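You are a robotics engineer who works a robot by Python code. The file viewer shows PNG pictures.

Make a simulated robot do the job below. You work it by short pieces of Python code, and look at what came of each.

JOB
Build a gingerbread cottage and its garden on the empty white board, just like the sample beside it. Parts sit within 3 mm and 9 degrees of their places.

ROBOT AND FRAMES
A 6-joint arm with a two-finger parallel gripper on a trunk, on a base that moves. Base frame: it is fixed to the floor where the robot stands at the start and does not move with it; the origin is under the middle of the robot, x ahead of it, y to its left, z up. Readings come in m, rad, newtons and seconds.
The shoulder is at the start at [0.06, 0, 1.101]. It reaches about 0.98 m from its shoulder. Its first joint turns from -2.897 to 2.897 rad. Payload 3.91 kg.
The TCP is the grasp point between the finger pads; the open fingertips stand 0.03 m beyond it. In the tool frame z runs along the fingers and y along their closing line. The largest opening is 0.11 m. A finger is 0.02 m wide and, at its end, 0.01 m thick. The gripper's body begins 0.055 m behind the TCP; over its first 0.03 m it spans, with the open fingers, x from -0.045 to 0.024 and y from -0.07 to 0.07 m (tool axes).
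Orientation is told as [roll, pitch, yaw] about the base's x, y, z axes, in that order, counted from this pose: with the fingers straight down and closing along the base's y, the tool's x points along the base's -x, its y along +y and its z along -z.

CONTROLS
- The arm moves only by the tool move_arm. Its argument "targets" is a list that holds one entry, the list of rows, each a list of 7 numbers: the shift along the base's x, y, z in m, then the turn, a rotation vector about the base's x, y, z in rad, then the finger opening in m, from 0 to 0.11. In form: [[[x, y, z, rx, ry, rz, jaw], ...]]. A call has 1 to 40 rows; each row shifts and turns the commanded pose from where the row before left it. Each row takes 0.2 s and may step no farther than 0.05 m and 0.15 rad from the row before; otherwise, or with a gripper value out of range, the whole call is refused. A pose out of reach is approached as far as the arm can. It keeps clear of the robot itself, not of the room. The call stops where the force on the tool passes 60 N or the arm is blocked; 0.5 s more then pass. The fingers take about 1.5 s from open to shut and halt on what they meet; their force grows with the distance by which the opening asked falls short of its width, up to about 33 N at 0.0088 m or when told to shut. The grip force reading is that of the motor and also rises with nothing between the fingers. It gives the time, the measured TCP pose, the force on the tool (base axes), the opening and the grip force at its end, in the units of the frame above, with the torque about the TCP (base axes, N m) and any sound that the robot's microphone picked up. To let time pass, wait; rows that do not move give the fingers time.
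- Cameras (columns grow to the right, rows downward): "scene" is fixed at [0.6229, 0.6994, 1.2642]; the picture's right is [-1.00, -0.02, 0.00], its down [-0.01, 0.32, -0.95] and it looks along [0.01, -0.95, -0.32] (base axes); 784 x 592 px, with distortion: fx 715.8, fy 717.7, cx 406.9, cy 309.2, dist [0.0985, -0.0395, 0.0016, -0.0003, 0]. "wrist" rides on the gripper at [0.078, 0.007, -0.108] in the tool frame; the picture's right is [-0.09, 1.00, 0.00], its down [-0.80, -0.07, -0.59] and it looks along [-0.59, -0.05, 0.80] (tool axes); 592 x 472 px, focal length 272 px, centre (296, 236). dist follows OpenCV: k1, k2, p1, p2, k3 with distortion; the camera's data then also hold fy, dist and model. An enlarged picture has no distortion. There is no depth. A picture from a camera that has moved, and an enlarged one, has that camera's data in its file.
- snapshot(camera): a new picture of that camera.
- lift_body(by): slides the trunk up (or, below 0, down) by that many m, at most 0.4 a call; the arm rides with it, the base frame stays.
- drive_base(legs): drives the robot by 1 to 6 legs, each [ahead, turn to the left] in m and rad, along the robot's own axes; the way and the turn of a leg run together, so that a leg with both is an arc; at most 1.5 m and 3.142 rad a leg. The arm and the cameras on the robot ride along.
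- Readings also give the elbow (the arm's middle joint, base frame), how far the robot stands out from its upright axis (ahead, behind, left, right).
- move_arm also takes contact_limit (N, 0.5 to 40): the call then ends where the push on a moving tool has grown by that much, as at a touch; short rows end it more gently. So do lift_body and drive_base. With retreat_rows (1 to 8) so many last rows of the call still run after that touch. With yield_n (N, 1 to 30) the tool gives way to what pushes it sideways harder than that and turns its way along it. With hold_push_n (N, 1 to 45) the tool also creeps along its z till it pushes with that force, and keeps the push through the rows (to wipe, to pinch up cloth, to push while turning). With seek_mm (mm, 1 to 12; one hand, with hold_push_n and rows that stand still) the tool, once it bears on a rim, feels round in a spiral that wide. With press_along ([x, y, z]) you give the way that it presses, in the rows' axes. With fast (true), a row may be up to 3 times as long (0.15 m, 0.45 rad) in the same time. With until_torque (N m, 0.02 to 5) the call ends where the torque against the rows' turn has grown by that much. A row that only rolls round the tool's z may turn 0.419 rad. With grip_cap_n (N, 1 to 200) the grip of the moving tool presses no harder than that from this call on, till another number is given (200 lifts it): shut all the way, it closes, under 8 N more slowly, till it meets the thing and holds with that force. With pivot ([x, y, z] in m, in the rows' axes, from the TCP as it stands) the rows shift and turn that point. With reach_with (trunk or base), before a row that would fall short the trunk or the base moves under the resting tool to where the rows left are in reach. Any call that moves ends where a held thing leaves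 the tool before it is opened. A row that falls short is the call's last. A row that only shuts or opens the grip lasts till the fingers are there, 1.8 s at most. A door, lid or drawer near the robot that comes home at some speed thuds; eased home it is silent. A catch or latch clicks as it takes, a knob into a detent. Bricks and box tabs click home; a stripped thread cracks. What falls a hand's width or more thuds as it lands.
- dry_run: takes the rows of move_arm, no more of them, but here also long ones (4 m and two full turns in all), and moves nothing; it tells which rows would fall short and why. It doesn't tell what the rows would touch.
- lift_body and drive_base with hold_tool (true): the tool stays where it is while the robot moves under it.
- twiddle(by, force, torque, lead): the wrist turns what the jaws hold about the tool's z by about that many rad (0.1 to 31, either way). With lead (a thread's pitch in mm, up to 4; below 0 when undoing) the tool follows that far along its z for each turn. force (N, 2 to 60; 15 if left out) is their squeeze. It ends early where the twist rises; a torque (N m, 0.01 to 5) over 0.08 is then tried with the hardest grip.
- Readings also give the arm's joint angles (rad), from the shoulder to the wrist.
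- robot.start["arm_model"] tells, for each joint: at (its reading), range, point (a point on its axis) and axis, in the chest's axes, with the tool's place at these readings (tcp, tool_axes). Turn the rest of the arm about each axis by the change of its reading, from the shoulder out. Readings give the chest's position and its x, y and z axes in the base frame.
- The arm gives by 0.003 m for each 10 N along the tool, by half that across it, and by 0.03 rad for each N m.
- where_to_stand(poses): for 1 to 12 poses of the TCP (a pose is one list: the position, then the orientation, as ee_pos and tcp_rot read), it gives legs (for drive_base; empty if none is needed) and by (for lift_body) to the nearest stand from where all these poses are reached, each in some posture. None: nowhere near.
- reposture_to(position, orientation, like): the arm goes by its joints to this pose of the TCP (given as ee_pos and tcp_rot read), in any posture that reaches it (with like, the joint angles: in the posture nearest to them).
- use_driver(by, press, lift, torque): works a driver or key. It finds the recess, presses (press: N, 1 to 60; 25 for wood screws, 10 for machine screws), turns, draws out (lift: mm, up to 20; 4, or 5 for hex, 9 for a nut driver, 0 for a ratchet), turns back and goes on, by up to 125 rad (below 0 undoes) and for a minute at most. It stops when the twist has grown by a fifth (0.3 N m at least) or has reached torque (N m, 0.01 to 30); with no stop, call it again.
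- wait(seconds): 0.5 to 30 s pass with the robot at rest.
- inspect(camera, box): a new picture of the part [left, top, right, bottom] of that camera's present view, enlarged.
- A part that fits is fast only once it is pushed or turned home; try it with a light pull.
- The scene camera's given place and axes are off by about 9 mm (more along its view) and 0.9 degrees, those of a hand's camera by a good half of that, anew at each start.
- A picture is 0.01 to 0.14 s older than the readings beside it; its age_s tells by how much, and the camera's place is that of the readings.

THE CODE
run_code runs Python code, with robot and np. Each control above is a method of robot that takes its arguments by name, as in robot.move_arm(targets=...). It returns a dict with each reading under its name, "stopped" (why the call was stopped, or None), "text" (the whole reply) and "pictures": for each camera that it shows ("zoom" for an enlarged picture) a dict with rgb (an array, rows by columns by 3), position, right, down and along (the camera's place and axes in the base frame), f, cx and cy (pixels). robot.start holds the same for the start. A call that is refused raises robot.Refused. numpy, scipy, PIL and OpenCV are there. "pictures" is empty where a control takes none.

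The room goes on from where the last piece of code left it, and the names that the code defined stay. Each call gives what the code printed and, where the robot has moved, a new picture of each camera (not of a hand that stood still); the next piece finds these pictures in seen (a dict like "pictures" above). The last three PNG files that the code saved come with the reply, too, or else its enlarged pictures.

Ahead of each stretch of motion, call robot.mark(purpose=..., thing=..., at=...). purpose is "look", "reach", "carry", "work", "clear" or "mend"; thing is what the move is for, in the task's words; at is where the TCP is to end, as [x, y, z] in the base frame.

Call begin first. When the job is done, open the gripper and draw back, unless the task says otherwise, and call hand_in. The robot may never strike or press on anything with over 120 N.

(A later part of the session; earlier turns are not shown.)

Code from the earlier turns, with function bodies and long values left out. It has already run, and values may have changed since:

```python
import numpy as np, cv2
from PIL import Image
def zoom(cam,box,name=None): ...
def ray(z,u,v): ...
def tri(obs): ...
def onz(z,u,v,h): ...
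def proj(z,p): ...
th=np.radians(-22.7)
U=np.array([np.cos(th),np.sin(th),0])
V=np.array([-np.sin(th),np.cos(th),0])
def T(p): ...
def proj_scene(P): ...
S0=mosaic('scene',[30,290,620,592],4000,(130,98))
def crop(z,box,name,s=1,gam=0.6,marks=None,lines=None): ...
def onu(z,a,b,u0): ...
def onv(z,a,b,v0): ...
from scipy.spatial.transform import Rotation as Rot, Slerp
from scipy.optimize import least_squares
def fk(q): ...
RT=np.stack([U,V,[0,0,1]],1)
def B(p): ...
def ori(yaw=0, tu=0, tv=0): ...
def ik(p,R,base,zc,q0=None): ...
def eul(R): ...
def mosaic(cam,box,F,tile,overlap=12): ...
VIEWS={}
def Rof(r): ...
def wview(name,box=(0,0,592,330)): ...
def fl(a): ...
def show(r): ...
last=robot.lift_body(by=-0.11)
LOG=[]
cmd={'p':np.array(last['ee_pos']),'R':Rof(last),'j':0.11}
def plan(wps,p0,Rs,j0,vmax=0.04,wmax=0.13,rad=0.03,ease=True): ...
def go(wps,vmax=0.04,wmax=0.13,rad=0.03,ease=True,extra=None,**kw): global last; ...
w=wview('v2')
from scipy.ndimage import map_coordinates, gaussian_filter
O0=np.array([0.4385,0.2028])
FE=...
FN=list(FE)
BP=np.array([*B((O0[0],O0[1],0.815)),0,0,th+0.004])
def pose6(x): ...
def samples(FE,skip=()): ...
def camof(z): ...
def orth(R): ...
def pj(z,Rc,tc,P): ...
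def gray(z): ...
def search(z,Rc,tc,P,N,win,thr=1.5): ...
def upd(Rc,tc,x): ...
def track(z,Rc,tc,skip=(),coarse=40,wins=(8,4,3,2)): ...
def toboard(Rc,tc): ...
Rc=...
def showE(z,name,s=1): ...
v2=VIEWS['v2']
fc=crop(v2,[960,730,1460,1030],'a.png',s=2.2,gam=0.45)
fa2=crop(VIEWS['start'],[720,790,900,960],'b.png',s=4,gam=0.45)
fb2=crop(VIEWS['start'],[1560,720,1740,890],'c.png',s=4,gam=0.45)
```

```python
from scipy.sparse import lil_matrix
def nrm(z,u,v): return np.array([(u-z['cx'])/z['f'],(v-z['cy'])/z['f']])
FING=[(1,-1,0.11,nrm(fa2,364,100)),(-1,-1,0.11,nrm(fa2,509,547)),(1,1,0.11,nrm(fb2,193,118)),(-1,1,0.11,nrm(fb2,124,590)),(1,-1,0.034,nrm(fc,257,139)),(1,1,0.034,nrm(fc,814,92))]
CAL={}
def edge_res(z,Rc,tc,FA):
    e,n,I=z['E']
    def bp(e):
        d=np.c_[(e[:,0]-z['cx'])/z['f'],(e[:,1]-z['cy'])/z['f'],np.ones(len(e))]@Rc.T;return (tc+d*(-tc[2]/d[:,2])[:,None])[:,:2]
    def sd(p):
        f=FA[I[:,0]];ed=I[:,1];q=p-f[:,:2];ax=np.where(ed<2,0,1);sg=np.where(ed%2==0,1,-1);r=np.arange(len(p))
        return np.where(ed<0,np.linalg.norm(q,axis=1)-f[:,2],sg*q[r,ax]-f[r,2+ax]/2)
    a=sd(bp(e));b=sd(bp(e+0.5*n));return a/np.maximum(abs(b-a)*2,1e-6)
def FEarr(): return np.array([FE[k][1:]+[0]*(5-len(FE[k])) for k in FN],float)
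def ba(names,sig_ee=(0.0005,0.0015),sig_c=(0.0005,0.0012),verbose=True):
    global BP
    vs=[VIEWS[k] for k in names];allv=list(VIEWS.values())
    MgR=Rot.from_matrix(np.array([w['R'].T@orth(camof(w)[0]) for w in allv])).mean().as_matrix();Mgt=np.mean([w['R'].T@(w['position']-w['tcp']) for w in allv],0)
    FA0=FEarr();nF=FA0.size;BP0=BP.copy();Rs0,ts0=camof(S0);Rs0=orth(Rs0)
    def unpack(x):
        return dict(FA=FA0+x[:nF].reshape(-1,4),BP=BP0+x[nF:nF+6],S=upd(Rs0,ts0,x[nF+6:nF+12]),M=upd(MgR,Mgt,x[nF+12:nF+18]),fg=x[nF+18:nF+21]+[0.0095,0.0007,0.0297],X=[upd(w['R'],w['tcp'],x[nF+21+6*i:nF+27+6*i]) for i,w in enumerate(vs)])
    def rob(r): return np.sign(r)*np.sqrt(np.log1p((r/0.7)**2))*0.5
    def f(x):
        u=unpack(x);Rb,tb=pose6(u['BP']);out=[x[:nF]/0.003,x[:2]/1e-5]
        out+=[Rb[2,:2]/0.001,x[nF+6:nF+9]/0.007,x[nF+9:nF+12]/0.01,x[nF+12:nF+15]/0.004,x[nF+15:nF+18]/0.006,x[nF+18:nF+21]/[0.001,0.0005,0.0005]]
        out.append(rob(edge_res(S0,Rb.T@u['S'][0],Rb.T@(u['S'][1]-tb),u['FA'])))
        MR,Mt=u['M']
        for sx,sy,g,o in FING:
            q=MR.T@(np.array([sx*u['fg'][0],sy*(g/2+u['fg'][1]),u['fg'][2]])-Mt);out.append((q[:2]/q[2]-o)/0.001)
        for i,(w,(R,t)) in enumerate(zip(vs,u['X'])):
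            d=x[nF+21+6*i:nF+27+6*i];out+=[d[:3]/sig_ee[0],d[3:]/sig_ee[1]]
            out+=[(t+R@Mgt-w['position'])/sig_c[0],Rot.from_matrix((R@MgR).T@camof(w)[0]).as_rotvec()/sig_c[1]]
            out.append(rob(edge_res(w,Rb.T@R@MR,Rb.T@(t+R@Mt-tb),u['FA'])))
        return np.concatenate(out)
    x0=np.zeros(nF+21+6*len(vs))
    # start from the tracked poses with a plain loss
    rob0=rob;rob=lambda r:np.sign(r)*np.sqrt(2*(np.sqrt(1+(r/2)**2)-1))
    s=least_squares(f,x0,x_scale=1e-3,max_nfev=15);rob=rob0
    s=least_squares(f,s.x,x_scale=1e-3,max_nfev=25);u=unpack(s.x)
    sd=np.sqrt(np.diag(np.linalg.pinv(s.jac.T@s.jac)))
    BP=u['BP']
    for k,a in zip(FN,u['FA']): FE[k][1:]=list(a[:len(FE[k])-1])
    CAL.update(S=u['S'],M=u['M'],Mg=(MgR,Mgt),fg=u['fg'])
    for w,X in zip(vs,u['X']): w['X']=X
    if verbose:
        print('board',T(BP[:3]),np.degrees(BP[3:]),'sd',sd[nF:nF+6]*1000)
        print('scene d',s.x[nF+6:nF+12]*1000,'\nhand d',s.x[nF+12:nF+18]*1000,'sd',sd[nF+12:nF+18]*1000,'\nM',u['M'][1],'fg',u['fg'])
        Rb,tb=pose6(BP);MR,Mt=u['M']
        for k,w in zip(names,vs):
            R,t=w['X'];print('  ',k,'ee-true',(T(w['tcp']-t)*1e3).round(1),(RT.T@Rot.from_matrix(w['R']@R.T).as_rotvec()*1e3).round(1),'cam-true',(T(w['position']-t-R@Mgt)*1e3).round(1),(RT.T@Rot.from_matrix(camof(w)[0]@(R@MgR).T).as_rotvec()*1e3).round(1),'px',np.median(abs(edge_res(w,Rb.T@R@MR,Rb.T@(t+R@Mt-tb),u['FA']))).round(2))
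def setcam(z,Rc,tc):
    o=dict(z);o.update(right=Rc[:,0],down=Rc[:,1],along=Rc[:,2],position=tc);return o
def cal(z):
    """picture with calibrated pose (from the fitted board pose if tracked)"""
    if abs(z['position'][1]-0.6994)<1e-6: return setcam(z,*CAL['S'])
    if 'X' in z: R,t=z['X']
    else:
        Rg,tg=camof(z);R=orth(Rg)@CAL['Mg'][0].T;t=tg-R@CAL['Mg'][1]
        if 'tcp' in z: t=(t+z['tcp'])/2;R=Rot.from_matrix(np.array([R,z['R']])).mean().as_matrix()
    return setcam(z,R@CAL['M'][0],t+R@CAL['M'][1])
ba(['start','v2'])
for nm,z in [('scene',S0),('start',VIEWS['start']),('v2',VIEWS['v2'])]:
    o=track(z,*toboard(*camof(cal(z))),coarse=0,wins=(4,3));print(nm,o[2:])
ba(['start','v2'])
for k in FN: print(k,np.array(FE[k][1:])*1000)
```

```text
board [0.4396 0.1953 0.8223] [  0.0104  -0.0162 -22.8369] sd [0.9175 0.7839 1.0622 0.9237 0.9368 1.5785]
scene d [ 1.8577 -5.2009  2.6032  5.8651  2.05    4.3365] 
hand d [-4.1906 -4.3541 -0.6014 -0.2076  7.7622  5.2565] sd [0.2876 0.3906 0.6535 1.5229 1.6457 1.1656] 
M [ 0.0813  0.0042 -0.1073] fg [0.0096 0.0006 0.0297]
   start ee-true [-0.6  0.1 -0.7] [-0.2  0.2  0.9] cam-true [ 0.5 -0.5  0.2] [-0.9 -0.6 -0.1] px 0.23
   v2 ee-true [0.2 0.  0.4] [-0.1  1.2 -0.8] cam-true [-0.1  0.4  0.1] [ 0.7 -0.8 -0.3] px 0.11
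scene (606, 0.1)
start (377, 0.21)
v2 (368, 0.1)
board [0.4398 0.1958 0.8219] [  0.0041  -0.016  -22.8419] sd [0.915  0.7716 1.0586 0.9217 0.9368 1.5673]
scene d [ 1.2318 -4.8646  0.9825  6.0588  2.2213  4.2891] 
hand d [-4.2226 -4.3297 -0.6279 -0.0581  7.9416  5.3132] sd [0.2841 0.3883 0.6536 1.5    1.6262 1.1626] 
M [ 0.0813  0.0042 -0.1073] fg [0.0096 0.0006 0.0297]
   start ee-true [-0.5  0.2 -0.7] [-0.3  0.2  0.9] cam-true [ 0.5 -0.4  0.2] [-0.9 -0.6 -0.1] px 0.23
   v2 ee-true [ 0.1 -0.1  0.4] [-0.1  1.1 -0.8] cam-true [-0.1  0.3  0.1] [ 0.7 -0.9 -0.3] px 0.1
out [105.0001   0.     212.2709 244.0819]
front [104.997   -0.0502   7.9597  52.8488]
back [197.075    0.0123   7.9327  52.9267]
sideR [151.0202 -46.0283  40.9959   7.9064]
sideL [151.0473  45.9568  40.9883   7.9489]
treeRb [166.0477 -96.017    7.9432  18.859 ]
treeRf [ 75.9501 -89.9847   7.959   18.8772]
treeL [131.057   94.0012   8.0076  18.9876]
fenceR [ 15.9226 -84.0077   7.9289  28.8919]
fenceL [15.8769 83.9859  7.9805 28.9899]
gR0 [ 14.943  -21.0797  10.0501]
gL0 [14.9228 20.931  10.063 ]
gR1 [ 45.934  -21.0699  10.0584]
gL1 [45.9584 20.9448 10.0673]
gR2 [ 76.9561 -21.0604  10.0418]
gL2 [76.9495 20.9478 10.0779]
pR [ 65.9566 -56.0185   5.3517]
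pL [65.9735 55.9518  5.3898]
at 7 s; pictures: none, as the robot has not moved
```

```python
FE={'out':['r',0.105,0.0,0.2121,0.2441],
'front':['r',0.105,0.0,0.00796,0.05295],'back':['r',0.197,0,0.00796,0.05295],'sideR':['r',0.151,-0.046,0.04096,0.00796],'sideL':['r',0.151,0.046,0.04096,0.00796],
'treeRb':['r',0.166,-0.096,0.00796,0.01895],'treeRf':['r',0.076,-0.090,0.00796,0.01895],'treeL':['r',0.131,0.094,0.00796,0.01895],
'fenceR':['r',0.016,-0.084,0.00796,0.02895],'fenceL':['r',0.016,0.084,0.00796,0.02895],
'gR0':['c',0.015,-0.021,0.01006],'gL0':['c',0.015,0.021,0.01006],'gR1':['c',0.046,-0.021,0.01006],'gL1':['c',0.046,0.021,0.01006],'gR2':['c',0.077,-0.021,0.01006],'gL2':['c',0.077,0.021,0.01006],
'pR':['c',0.066,-0.056,0.00537],'pL':['c',0.066,0.056,0.00537]}
def ba(names,sig_ee=(0.0005,0.0012),sig_c=(0.0005,0.0012),verbose=True,nshow=4):
    global BP,RT,TB,U,V
    vs=[VIEWS[k] for k in names];allv=list(VIEWS.values())
    MgR=Rot.from_matrix(np.array([w['R'].T@orth(camof(w)[0]) for w in allv])).mean().as_matrix();Mgt=np.mean([w['R'].T@(w['position']-w['tcp']) for w in allv],0)
    FA=FEarr();BP0=BP.copy();Rs0,ts0=camof(S0);Rs0=orth(Rs0)
    # each picture's edges give its pose in the board's axes, with a covariance
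    for z in vs+[S0]:
        if 'cbS' not in z:
            Rc,tc=z['cb'];s=least_squares(lambda x:edge_res(z,*upd(Rc,tc,x),FA),np.zeros(6),loss='cauchy',f_scale=0.5,x_scale=1e-3)
            z['cb']=upd(Rc,tc,s.x);C=np.linalg.inv(s.jac.T@s.jac)*0.8**2+np.diag([5e-5]*3+[2e-4]*3)**2;z['cbS']=np.linalg.cholesky(np.linalg.inv(C)).T
    def pres(z,Rc,tc):
        R1,t1=z['cb'];return z['cbS']@np.r_[R1.T@(tc-t1),Rot.from_matrix(R1.T@Rc).as_rotvec()]
    def unpack(x): return dict(BP=BP0+x[:6],S=upd(Rs0,ts0,x[6:12]),M=upd(MgR,Mgt,x[12:18]),fg=x[18:21]+[0.0095,0.0007,0.0297])
    def fview(w,u,d):
        R,t=upd(w['R'],w['tcp'],d);Rb,tb=pose6(u['BP']);MR,Mt=u['M']
        return np.r_[d[:3]/sig_ee[0],d[3:]/sig_ee[1],(t+R@Mgt-w['position'])/sig_c[0],Rot.from_matrix((R@MgR).T@orth(camof(w)[0])).as_rotvec()/sig_c[1],pres(w,Rb.T@R@MR,Rb.T@(t+R@Mt-tb))]
    def f(x):
        u=unpack(x);Rb,tb=pose6(u['BP'])
        out=[Rb[2,:2]/0.0005,x[6:9]/0.007,x[9:12]/0.01,x[12:15]/0.004,x[15:18]/0.006,x[18:21]/[0.001,0.0005,0.0005],pres(S0,Rb.T@u['S'][0],Rb.T@(u['S'][1]-tb))]
        MR,Mt=u['M']
        for sx,sy,g,o in FING:
            q=MR.T@(np.array([sx*u['fg'][0],sy*(g/2+u['fg'][1]),u['fg'][2]])-Mt);out.append((q[:2]/q[2]-o)/0.001)
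        return np.concatenate(out+[fview(w,u,x[21+6*i:27+6*i]) for i,w in enumerate(vs)])
    s=least_squares(f,np.zeros(21+6*len(vs)),x_scale=1e-3,max_nfev=12);u=unpack(s.x)
    sd=np.sqrt(np.diag(np.linalg.pinv(s.jac.T@s.jac)))
    BP=u['BP'];RT,TB=pose6(BP);U,V=RT[:,0],RT[:,1]
    CAL.update(S=u['S'],M=u['M'],Mg=(MgR,Mgt),fg=u['fg'])
    for i,w in enumerate(vs): w['X']=upd(w['R'],w['tcp'],s.x[21+6*i:27+6*i])
    if verbose:
        print('board',BP[:3],np.degrees(BP[3:]),'sd',(sd[:6]*1000).round(1),'chi2',round(2*s.cost,1),'dof',len(s.fun)-len(s.x))
        print('hand d',(s.x[12:18]*1000).round(1),'sd',(sd[12:18]*1000).round(1),'M',u['M'][1],'fg',u['fg'])
        for k,w in list(zip(names,vs))[-nshow:]:
            R,t=w['X'];print('  ',k,'ee-true',(RT.T@(w['tcp']-t)*1e3).round(1),(RT.T@Rot.from_matrix(w['R']@R.T).as_rotvec()*1e3).round(1),'cam-true',(RT.T@(w['position']-t-R@Mgt)*1e3).round(1),(RT.T@Rot.from_matrix(orth(camof(w)[0])@(R@MgR).T).as_rotvec()*1e3).round(1))
for z in [S0,VIEWS['start'],v2]: track(z,*z['cb'],coarse=0,wins=(3,))
USE=['start','v2'];ba(USE)
def B(p): return RT@np.array(p,float)+TB
def T(p): return RT.T@(np.array(p)-TB)
def inb(z):
    """picture with its pose in the board's axes"""
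    if 'cb' in z and 'X' not in z and 'tcp' not in z: return setcam(z,*z['cb'])
    return setcam(z,*toboard(*camof(cal(z))))
def pl(z,a,b,ax,val):
    o,d=ray(z,a,b);return o+d*(val-o[ax])/d[ax]
Sb=inb(S0)
cC=crop(Sb,[2180,260,3140,900],'c.png')
wa=crop(inb(v2),[780,260,1860,1000],'a.png',gam=0.8)
```

```text
board [0.4809 0.0111 0.822 ] [  0.0037  -0.0047 -22.8341] sd [0.6 0.4 0.8 0.5 0.5 1.4] chi2 22.9 dof 38
hand d [-4.4 -4.2 -0.6  1.1  8.7  5.3] sd [0.2 0.3 0.6 0.9 1.1 1.1] M [ 0.0812  0.0041 -0.1074] fg [0.0096 0.0006 0.0297]
   start ee-true [-0.6  0.1 -0.8] [-0.1  0.3  1.2] cam-true [ 0.5 -0.5  0.1] [-0.7 -0.5  0.1]
   v2 ee-true [0.2 0.  0.5] [-0.2  0.9 -1.1] cam-true [-0.1  0.4  0.2] [ 0.6 -1.1 -0.6]
at 7 s; pictures: c.png, a.png
```

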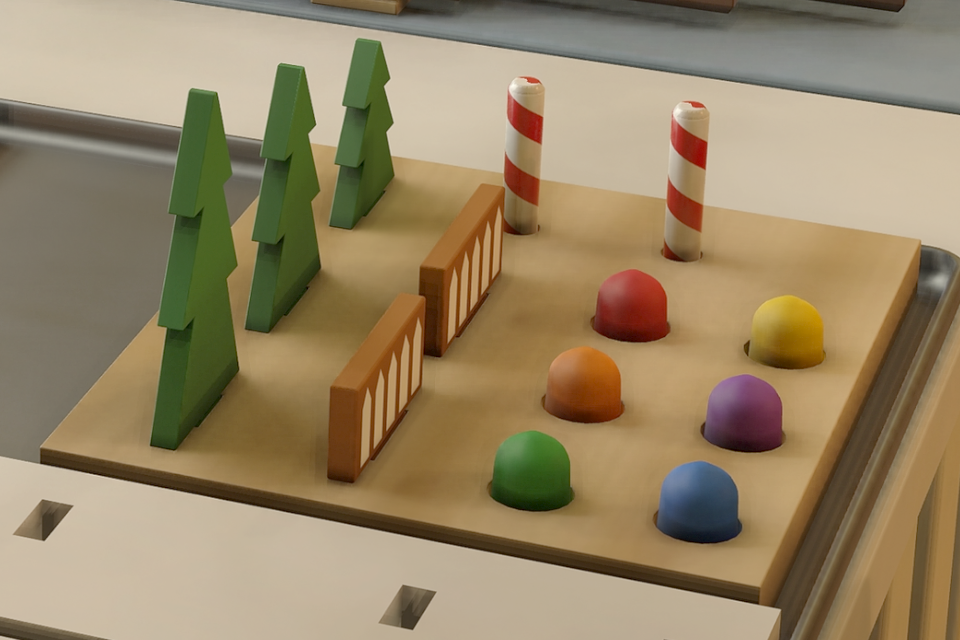

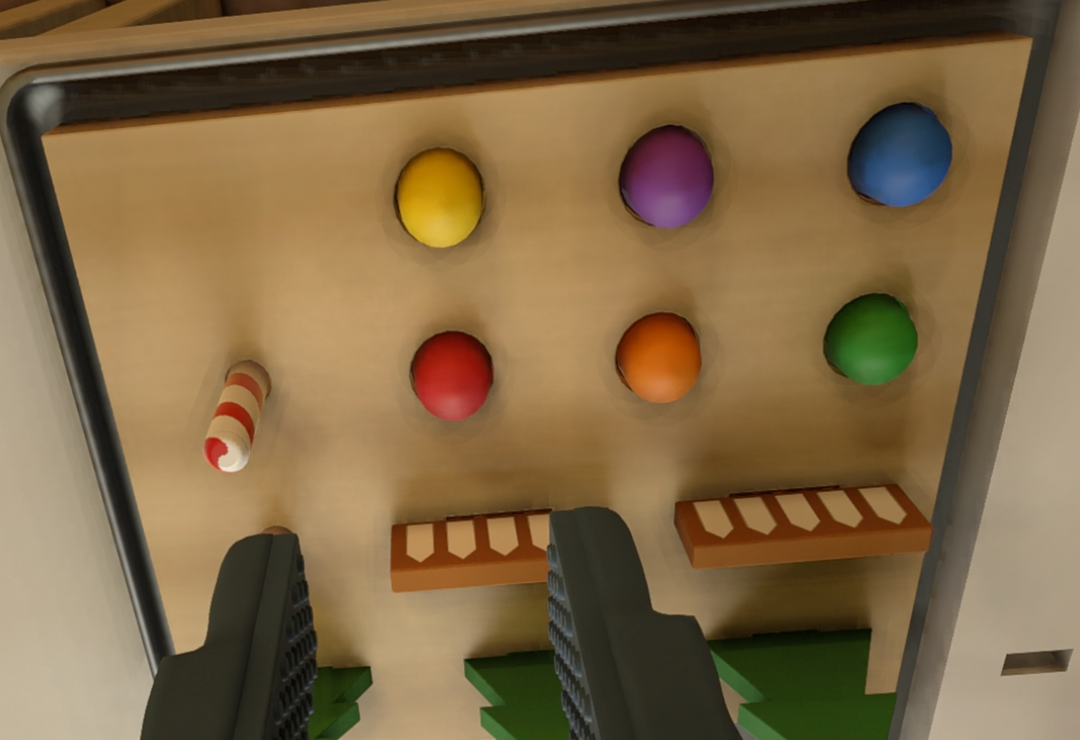

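```python
print('corner',tri([(cC,921,241),(wa,41,135)]),tri([(cC,760,590),(wa,1032,39)]))
print('fence1 tl',tri([(cC,355,392),(wa,931,524)]),tri([(cC,424,296),(wa,691,543)]),tri([(cC,330,387),(wa,929,551)]),tri([(cC,399,294),(wa,693,567)]))
print('fence1 base',tri([(cC,353,483),(wa,895,484)]),tri([(cC,423,383),(wa,676,503)]))
print('post top',tri([(cC,690,104),(wa,227,456)]))
def blob(z,seed,tol=0.09,R=70):
    a=gaussian_filter(z['rgb'].astype(np.float32),(1,1,0))+3;c=a/np.linalg.norm(a,axis=2,keepdims=True)
    x,y=int(seed[0]),int(seed[1]);ref=c[y-4:y+5,x-4:x+5].reshape(-1,3).mean(0)
    m=(np.linalg.norm(c-ref,axis=2)<tol).astype(np.uint8);n,lab=cv2.connectedComponents(m);return lab==lab[y,x]
GW={'yellow':((398,482),(148,248)),'purple':((622,713),(126,228)),'blue':((849,951),(102,207)),'red':((413,492),(331,421)),'orange':((618,701),(313,403)),'green':((826,917),(293,385))}
GS={'red':(632,305),'orange':(584.5,385),'green':(532,470),'yellow':(787.5,332),'purple':(744.5,413),'blue':(699,502)}
GP={}
for k,(xs,ys) in GW.items():
    p,e=tri([(cC,*GS[k]),(wa,np.mean(xs),np.mean(ys))]);GP[k]=p;print(k,p*1000,e)
def ring(c,r,n=24): a=np.linspace(0,2*np.pi,n+1);return np.c_[c[0]+r*np.cos(a),c[1]+r*np.sin(a),np.full(n+1,c[2])]
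def poly(z,P): q=proj(z,P);return list(zip(q[:-1],q[1:]))
def gum(c,z0,r=0.009,h=0.015): return [ring((c[0],c[1],z0),r),ring((c[0],c[1],z0+h-r),r),ring((c[0],c[1],z0+h-r+r*.7),r*.714),ring((c[0],c[1],z0+h),r*.03)]
for z,nm in((cC,'a.png'),(wa,'b.png')):
    L=[];[L.extend(poly(z,P)) for k in GP for P in gum(GP[k],-0.004)]
    crop(z,[450,230,900,580] if z is cC else [360,70,990,450],nm,s=2,gam=1,lines=L)
```

```text
corner (array([ 0.006 , -0.3439, -0.0026]), [0.0, 0.0]) (array([ 0.0062, -0.1339, -0.0028]), [0.0003, 0.0003])
fence1 tl (array([ 0.1057, -0.1454,  0.022 ]), [0.0004, 0.0004]) (array([ 0.1057, -0.2035,  0.0222]), [0.0005, 0.0005]) (array([ 0.1123, -0.145 ,  0.0226]), [0.0001, 0.0001]) (array([ 0.1122, -0.2026,  0.0221]), [0.0002, 0.0002])
fence1 base (array([ 0.1059, -0.1457, -0.0018]), [0.0001, 0.0001]) (array([ 0.1055, -0.2027, -0.0009]), [0.0003, 0.0003])
post top (array([ 0.0641, -0.3083,  0.0416]), [0.0001, 0.0001])
yellow [  25.2294 -258.893     3.4288] [0.0002, 0.0002]
purple [  25.549  -209.4026    3.0747] [0.0004, 0.0004]
blue [  25.5634 -159.6607    2.7767] [0.0004, 0.0004]
red [  65.3546 -258.8461    3.5307] [0.0004, 0.0004]
orange [  65.4954 -209.3687    2.9226] [0.0003, 0.0003]
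green [  65.5294 -159.5564    2.9449] [0.0005, 0.0005]
at 7 s; pictures: a.png, b.png
```

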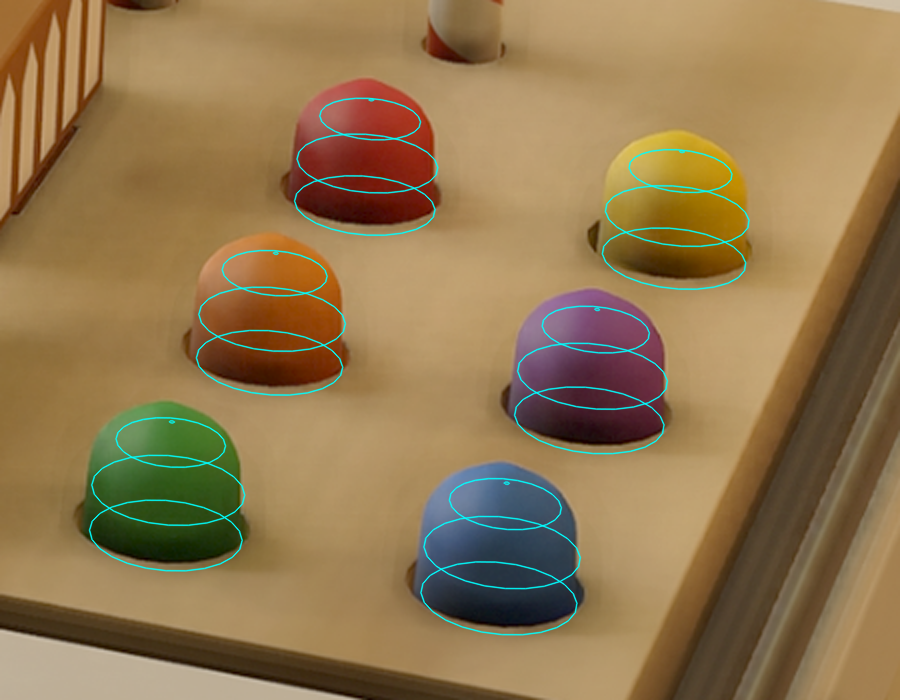

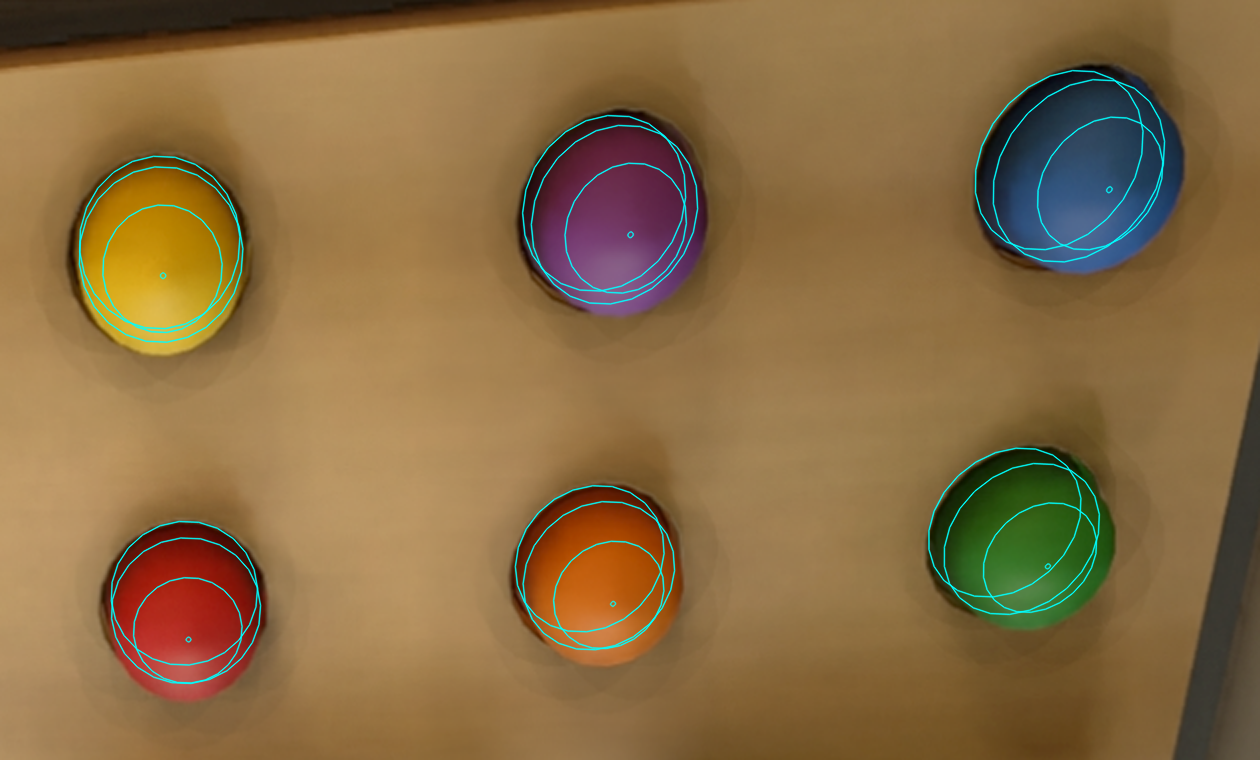

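```python
GP={'yellow':(0.026,-0.259),'purple':(0.026,-0.209),'blue':(0.026,-0.159),'red':(0.066,-0.259),'orange':(0.066,-0.209),'green':(0.066,-0.159)}
for z,nm in((cC,'a.png'),(wa,'b.png')):
    L=[];[L.extend(poly(z,P)) for k in GP for P in gum(GP[k],-0.002,h=0.0158)]
    crop(z,[450,230,900,580] if z is cC else [360,70,990,450],nm,s=2,gam=1,lines=L)
cS=crop(Sb,[880,760,1820,1660],'c.png')
```

```text
at 7 s; pictures: a.png, b.png, c.png
```

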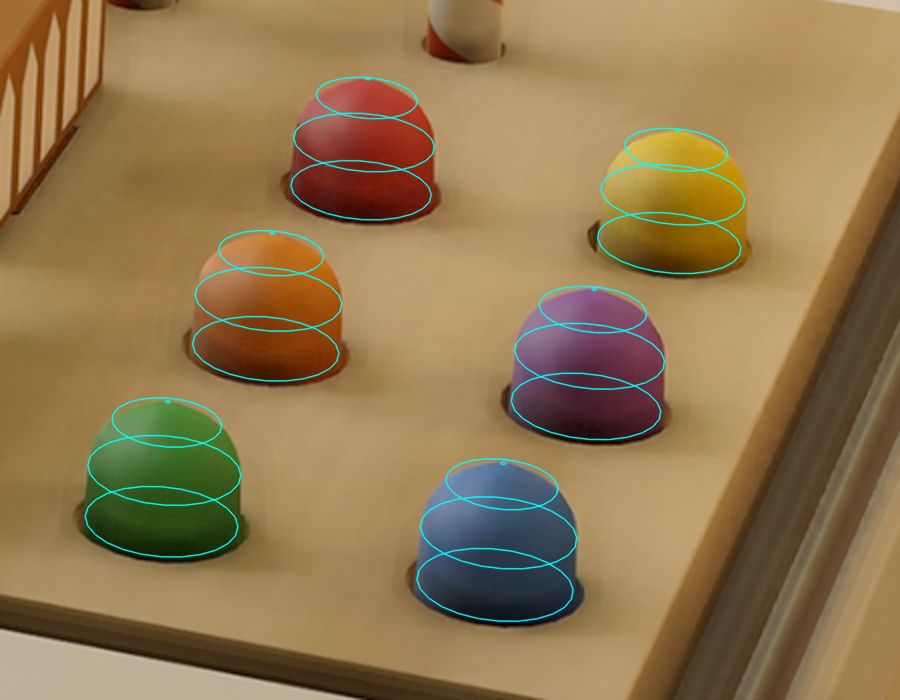

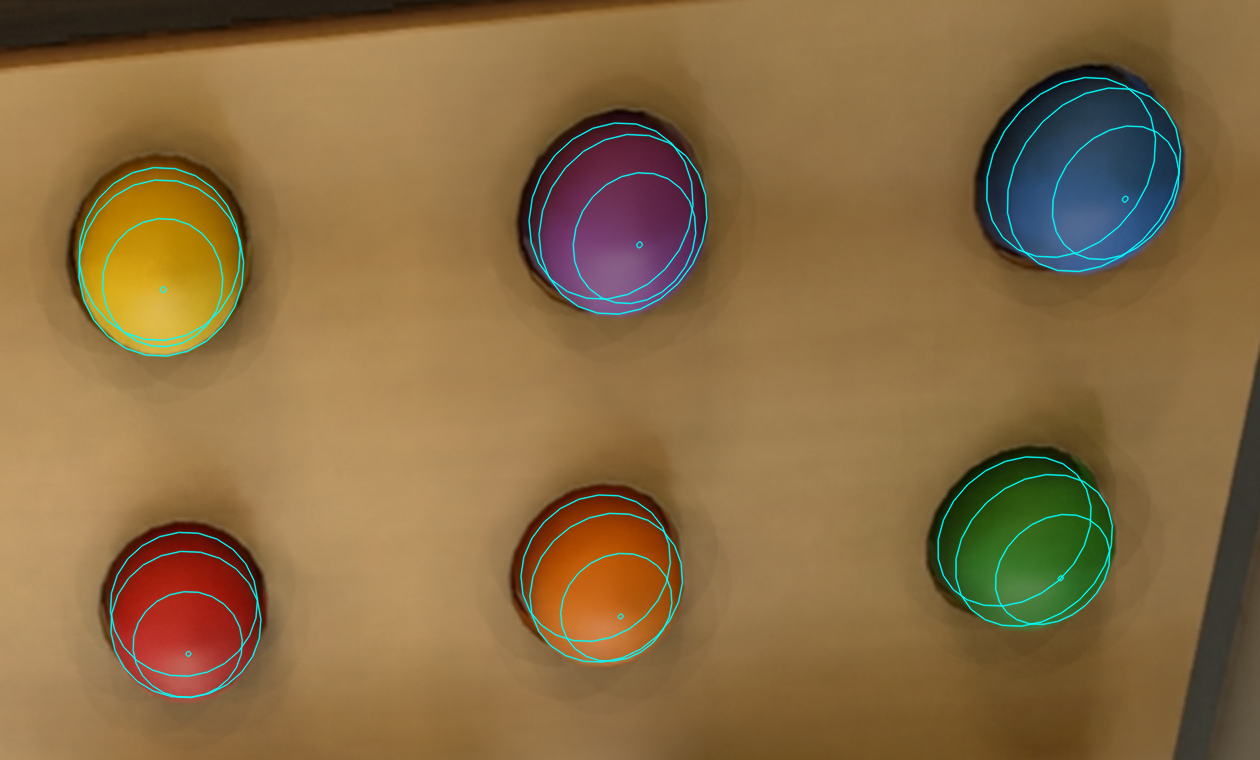

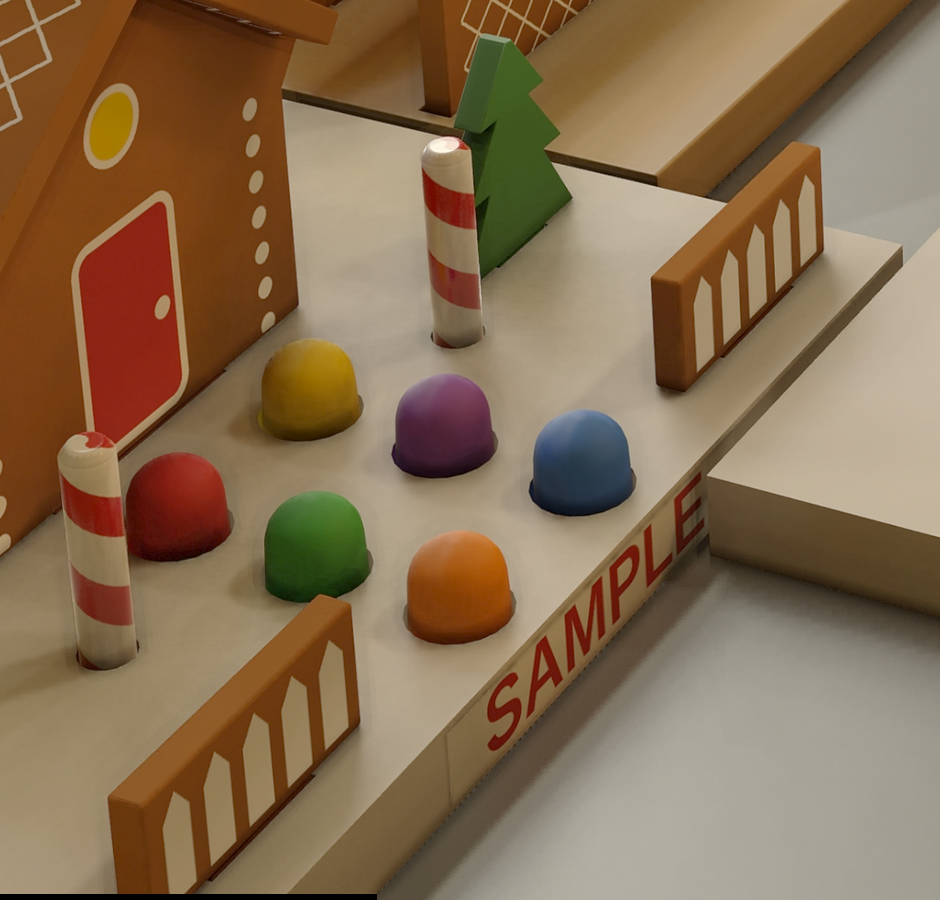

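```python
for n,(p,t) in {'blue':((582,481),(584,410)),'orange':((460,604),(459,531)),'purple':((444,444),(445,374)),'postR':((458,331),(446,144)),'postL':((108,650),(88,441))}.items():
    a=pl(cS,*p,2,0);print(n,a,pl(cS,*t,1,a[1]))
def show(r):
    print('t',r['t'],'stop',r['stopped'],'T',(T(r['ee_pos'])*1000).round(1),'F',r['force'],'Tq',r['wrist_torque'],'gap',r['finger_gap'],r['gripper_force'],'q',r['joint angles'],{k:r[k] for k in r if 'sound' in k or 'heard' in k})
def go(wps,vmax=0.04,wmax=0.13,rad=0.03,ease=True,extra=None,**kw):
    global last
    rows,tr=plan(wps,cmd['p'],cmd['R'],cmd['j'],vmax,wmax,rad,ease)
    if extra: rows+=[[0,0,0,0,0,0,float(j)] for j in extra]
    last=robot.move_arm(targets=[rows],**kw)
    cmd.update(p=np.array(wps[-1][0]),R=wps[-1][1],j=rows[-1][6])
    LOG.append((dict(cmd),{k:v for k,v in last.items() if k!='pictures'}))
    show(last)
    print('   err mm',(RT.T@(np.array(last['ee_pos'])-cmd['p'])*1000).round(1),'mrad',(RT.T@Rot.from_matrix(Rof(last)@cmd['R'].T).as_rotvec()*1000).round(1),'rows',len(rows))
    if last['stopped']: print(last['text'])
    return last
robot.mark(purpose='reach',thing='red gumdrop',at=fl(B((0.066,-0.259,0.031))))
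go([(B((0.066,-0.259,0.085)),ori(),0.032),(B((0.066,-0.259,0.0325)),ori(),0.032)],vmax=0.025)
w=wview('g_red');z=inb(w)
L=[];[L.extend(poly(z,P)) for k in GP for P in gum(GP[k],-0.002,h=0.0158)]
crop(z,[800,400,1900,1100],'a.png',gam=0.7,lines=L)
s1=zoom('scene',[490,340,610,430])
```

```text
blue [0.2317 0.1331 0.    ] [0.2303 0.1331 0.016 ]
orange [0.2318 0.1747 0.    ] [0.2309 0.1747 0.0157]
purple [0.2627 0.1332 0.    ] [0.2614 0.1332 0.016 ]
postR [0.2824 0.0984 0.    ] [0.2822 0.0984 0.0429]
postL [0.2821 0.2109 0.    ] [0.2817 0.2109 0.0434]
t 8.2 stop None T [  66.2 -258.3   31.7] F [0.0, -0.2, -0.3] Tq [-0.03, 0.04, 0.02] gap 0.0317 0.1 q [0.237, 0.312, 0.0, 2.306, -0.007, 0.529, -0.22] {}
   err mm [ 0.2  0.7 -0.8] mrad [-2.1  5.1 -0.5] rows 6
at 8 s; pictures: scene, wrist, a.png
```

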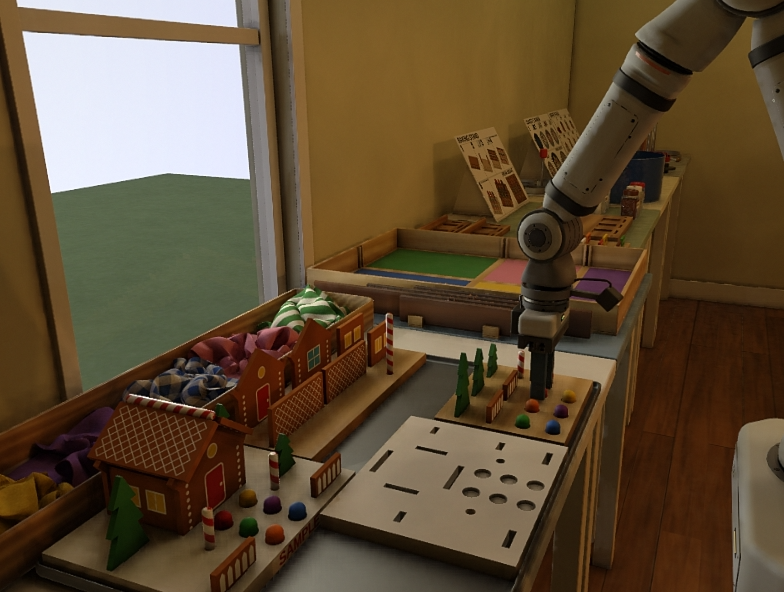

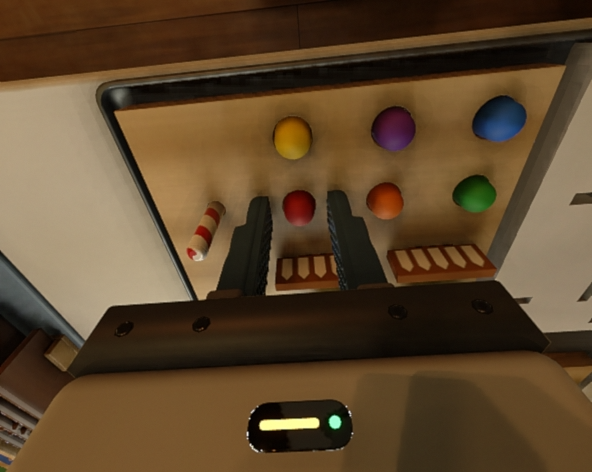

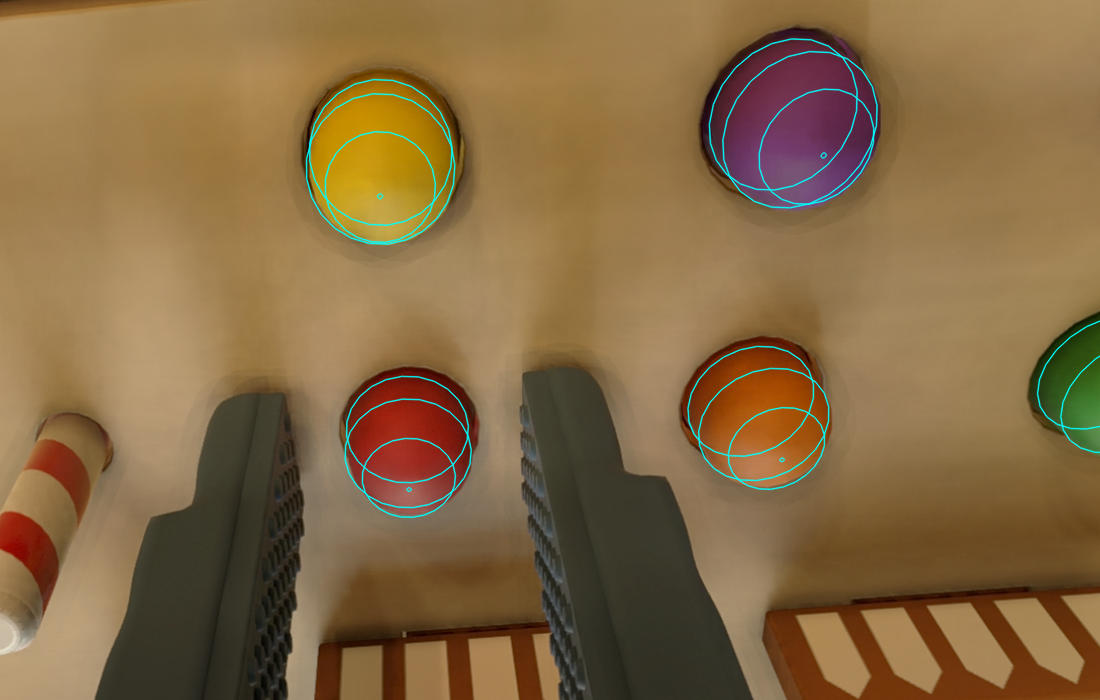

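```python
BIAS=Rot.from_rotvec(RT@np.array([0.002,-0.005,0.001])).as_matrix()
def O(yaw=0,tu=0,tv=0): return BIAS@ori(yaw,tu,tv)
go([(B((0.0658,-0.259,0.0305)),O(),0.032)],extra=[0.0],grip_cap_n=15)
assert 0.014<last['finger_gap']<0.021
robot.mark(purpose='carry',thing='red gumdrop',at=fl(B((0.077,0.021,0.0325))))
go([(B((0.066,-0.259,0.08)),O(),0),(B((0.077,0.021,0.08)),O(),0),(B((0.077,0.021,0.046)),O(),0)],rad=0.025)
def look(name,box=(0,0,592,330),skip=(),coarse=10,use=True):
    w=wview(name,box);Rc,tc=toboard(*camof(cal(w)));o=track(w,Rc,tc,skip=skip,coarse=coarse,wins=(5,3,2))
    MR,Mt=CAL['M'];Rt=o[0]@MR.T;tt=o[1]-Rt@Mt;w['tb']=(Rt,tt)
    print('look',name,'edges',o[2:],'tcp(vision)',(tt*1000).round(1),'rot vs cmd',(Rot.from_matrix(Rt@(RT.T@BIAS.T@cmd['R']).T).as_rotvec()*1000).round(1))
    if use: USE.append(name)
    return w
w=look('h_red');showE(w,'a.png',0.7);ba(USE)
```

```text
t 9.4 stop None T [  65.9 -258.6   29.5] F [0.3, 0.5, 0.5] Tq [-0.01, 0.01, -0.01] gap 0.0168 13.0 q [0.241, 0.312, 0.0, 2.313, 0.003, 0.515, -0.232] {}
   err mm [ 0.1  0.4 -1. ] mrad [-0.1  1.1 -1.5] rows 2
t 11.8 stop None T [77.6 21.2 45.9] F [1.0, -0.4, -0.3] Tq [0.0, -0.04, -0.02] gap 0.0168 12.5 q [-0.468, 0.363, 0.0, 2.155, 0.0, 0.618, 0.48] {}
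   err mm [ 0.6  0.2 -0.1] mrad [-0.1  1.1 -1.5] rows 10
look h_red edges (447, 0.13) tcp(vision) [76.2 21.4 45.9] rot vs cmd [ 1.  -1.8 -2.6]
board [0.4816 0.0108 0.8218] [ -0.0124  -0.008  -22.8927] sd [0.4 0.3 0.7 0.5 0.5 1. ] chi2 39.9 dof 50
hand d [-3.7 -3.7 -0.6  0.8  7.1  5.5] sd [0.1 0.3 0.6 0.7 0.8 0.8] M [ 0.0812  0.0044 -0.1075] fg [0.0096 0.0007 0.0297]
   start ee-true [-0.7 -0.  -0.9] [-0.4  0.5  0.5] cam-true [ 0.7 -0.2  0.3] [-1.1 -0.9  0.3]
   v2 ee-true [-0.3  0.   0.5] [-0.5  1.3 -1.9] cam-true [-0.1  0.8  0.5] [-0.  -1.1 -0.5]
   h_red ee-true [ 0.6 -0.1  0.3] [ 0.1 -1.6  1.1] cam-true [-0.1 -0.6 -0.6] [1.  1.  1.2]
at 12 s; pictures: scene, wrist, a.png
```

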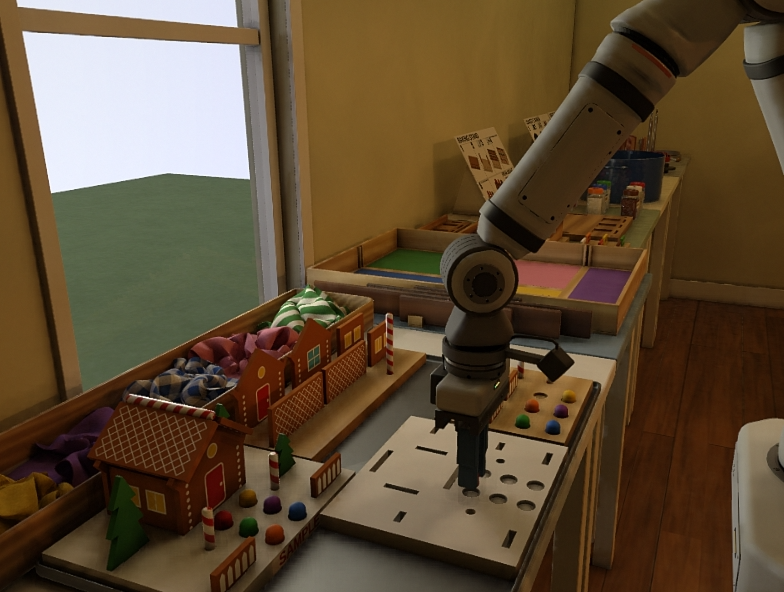

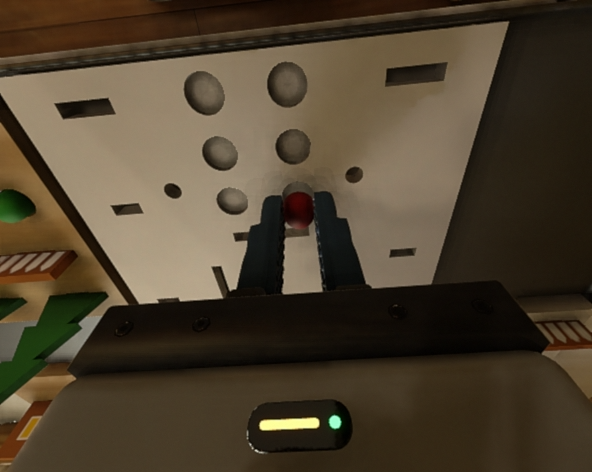

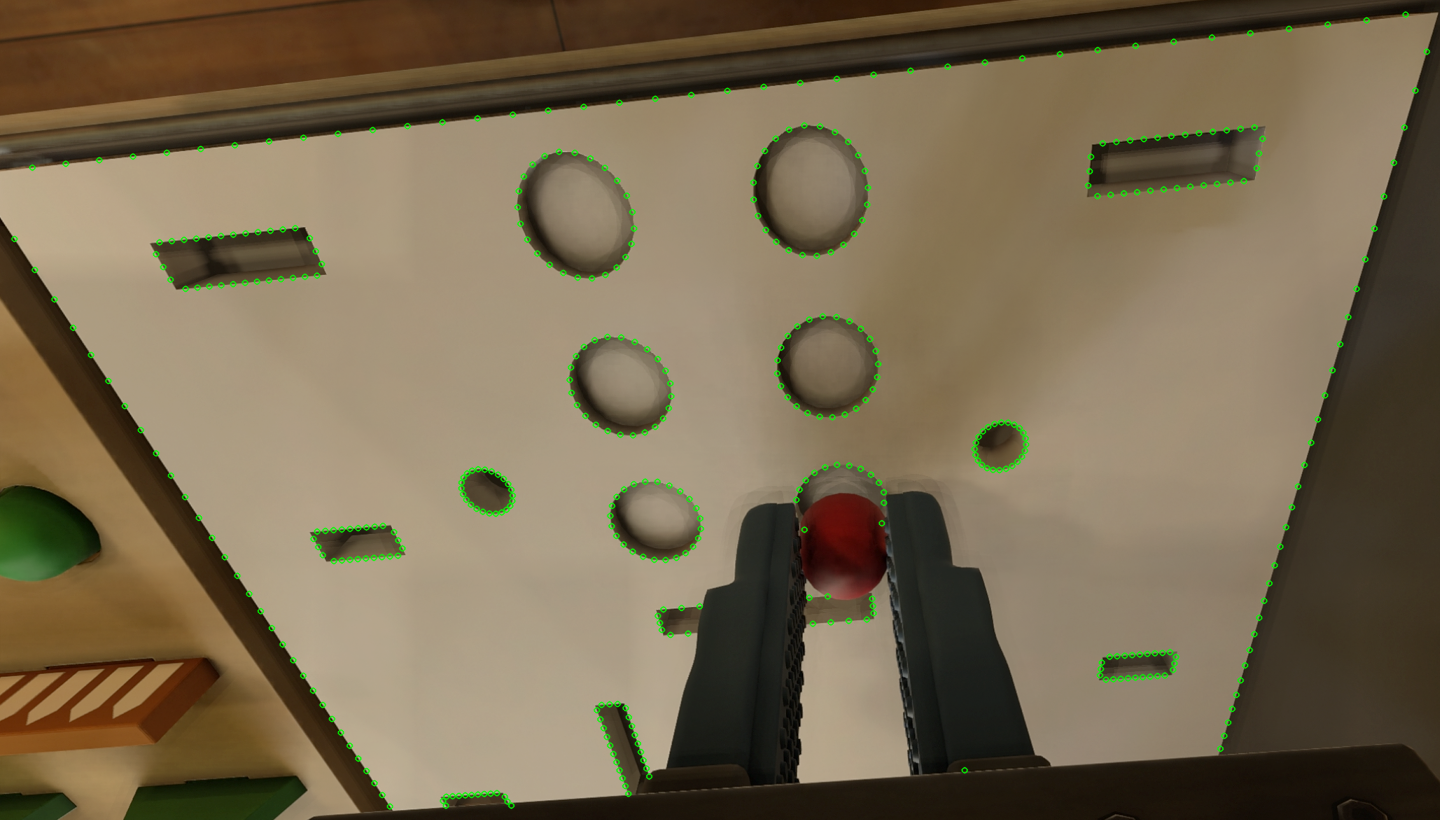

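```python
def vis(w):
    MR,Mt=CAL['M'];Rc,tc=w['cb'];Rt=Rc@MR.T;return Rt,tc-Rt@Mt
def vb(w): return setcam(w,*w['cb'])
def shift(d): return cmd['p']+RT@np.array(d,float)
w=VIEWS['h_red'];Rt,tt=vis(w);print(tt)
c=tt+Rt@np.array([0,0,0.0315])
L=[];[L.extend(poly(vb(w),P)) for P in gum(c,c[2],h=0.0158)]
crop(vb(w),[1050,700,1400,950],'a.png',s=3,gam=0.6,lines=L)
d=np.array([0.077,0.021,0])-c;print('corr',d)
go([(shift([d[0],d[1],-0.005]),cmd['R'],0),(shift([d[0],d[1],d[2]-0.001]),cmd['R'],0)],vmax=0.005,rad=0.002,ease=False,contact_limit=4)
s1=zoom('scene',[420,440,540,530])
```

```text
[0.0762 0.0213 0.0458]
corr [ 0.0007 -0.0004 -0.0143]
t 13.2 stop stopped in row 4: the force on the tool changed by as much as was asked; the commanded pose now lies on the row's line, as far along as the tool got T [75.7 22.1 35.7] F [1.4, 0.3, -0.1] Tq [-0.01, -0.04, -0.02] gap 0.0168 13.1 q [-0.468, 0.386, 0.0, 2.161, 0.0, 0.592, 0.48] {}
   err mm [-1.2  1.4  4.9] mrad [-0.1  1.1 -1.5] rows 4
t: 13.2
ee_pos: [0.56, 0.0017, 0.8575]
tcp_rot: [0.002, -0.004, -0.399]
force: [1.4, 0.3, -0.1]
wrist_torque: [-0.01, -0.04, -0.02]
finger_gap: 0.0168
gripper_force: 13.1
joint angles: [-0.468, 0.386, 0.0, 2.161, 0.0, 0.592, 0.48]
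elbow: [0.3199, -0.0149, 1.3453]
joints allow a turn about the tool's z of: [2.443, -3.491]
trunk travel left (down, up): [-0.416, 0.194]
robot x, y, heading: [0.0823, -0.0076, -0.392]
stands out: [0.498, 0.26, 0.263, 0.263]
chest position: [0.0816, -0.0106, 0.9909]
chest axes: [[0.9256, -0.3786, -0.0002], [0.3786, 0.9256, -0.0001], [0.0002, 0.0, 1.0]]
stopped in row 4: the force on the tool changed by as much as was asked; the commanded pose now lies on the row's line, as far along as the tool got
at 13 s; pictures: scene, wrist, a.png
```

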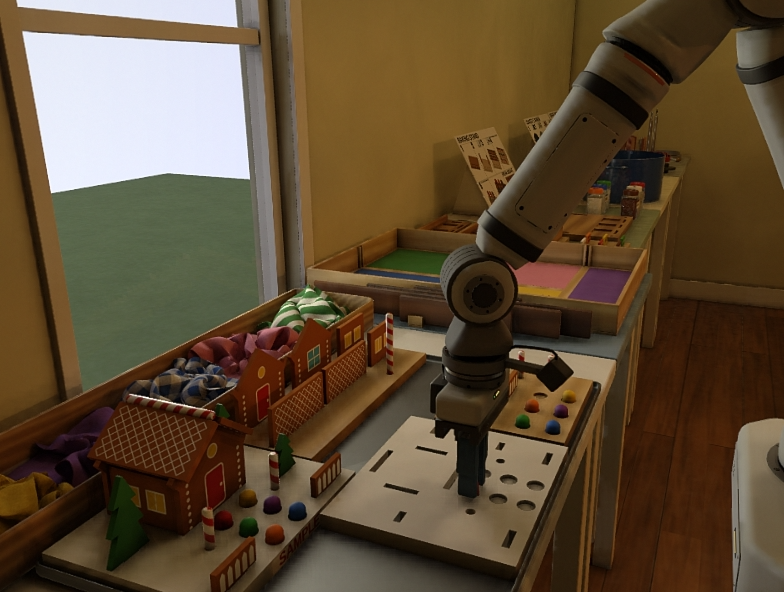

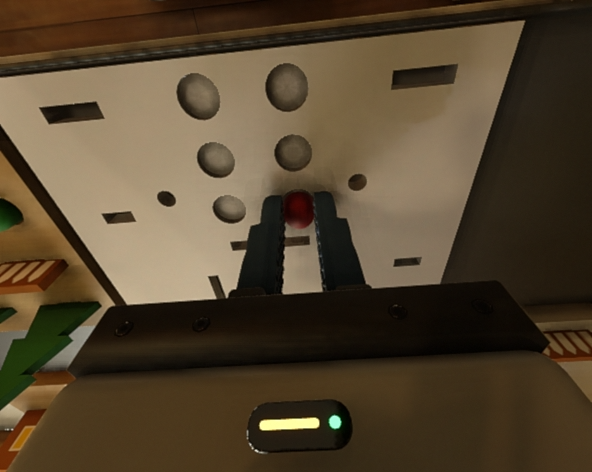

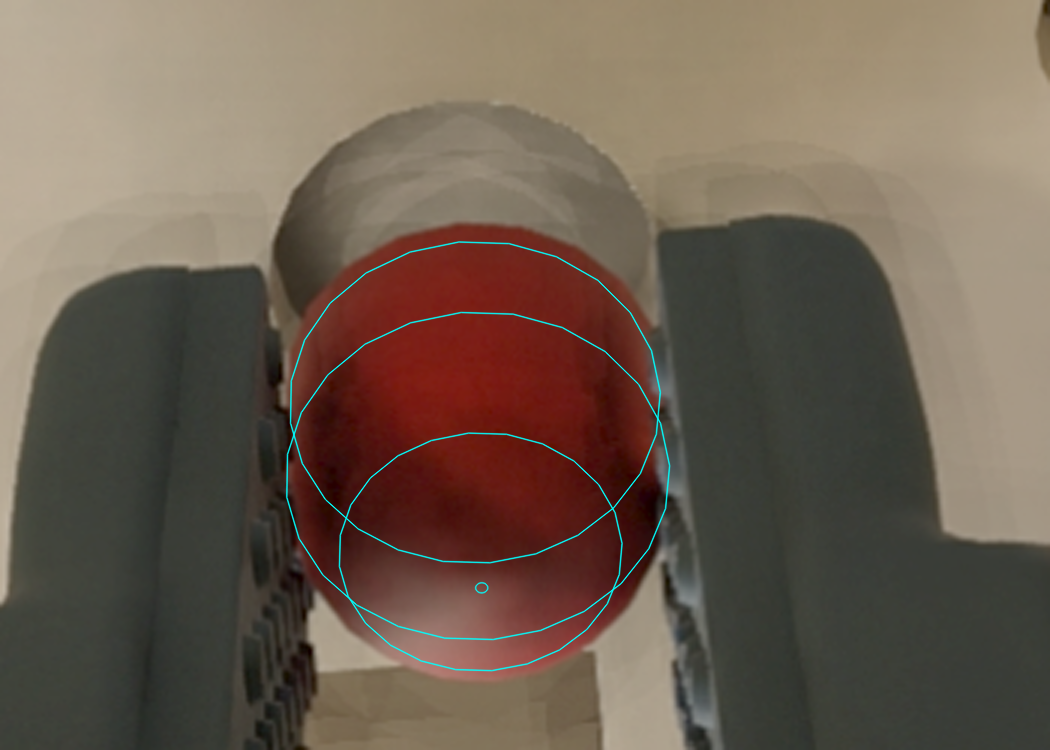

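```python
w=look('p_red');Rt,tt=vis(w)
c=tt+Rt@np.array([0,0,0.0315]);print(c)
L=[];[L.extend(poly(vb(w),P)) for P in gum(c,c[2],h=0.0158)[:1]];L+=poly(vb(w),ring((0.077,0.021,0),0.01))
crop(vb(w),[1050,700,1400,950],'a.png',s=3,gam=0.6,lines=L)
s1=zoom('scene',[440,465,510,518],'b.png')
crop(vb(VIEWS['h_red']),[700,280,1350,700],'c.png',s=1.7,gam=0.8);
```

```text
look p_red edges (421, 0.14) tcp(vision) [76.3 21.4 35.5] rot vs cmd [ 1.6 -2.6 -1.1]
[0.0764 0.0214 0.004 ]
at 13 s; pictures: a.png, b.png, c.png
```

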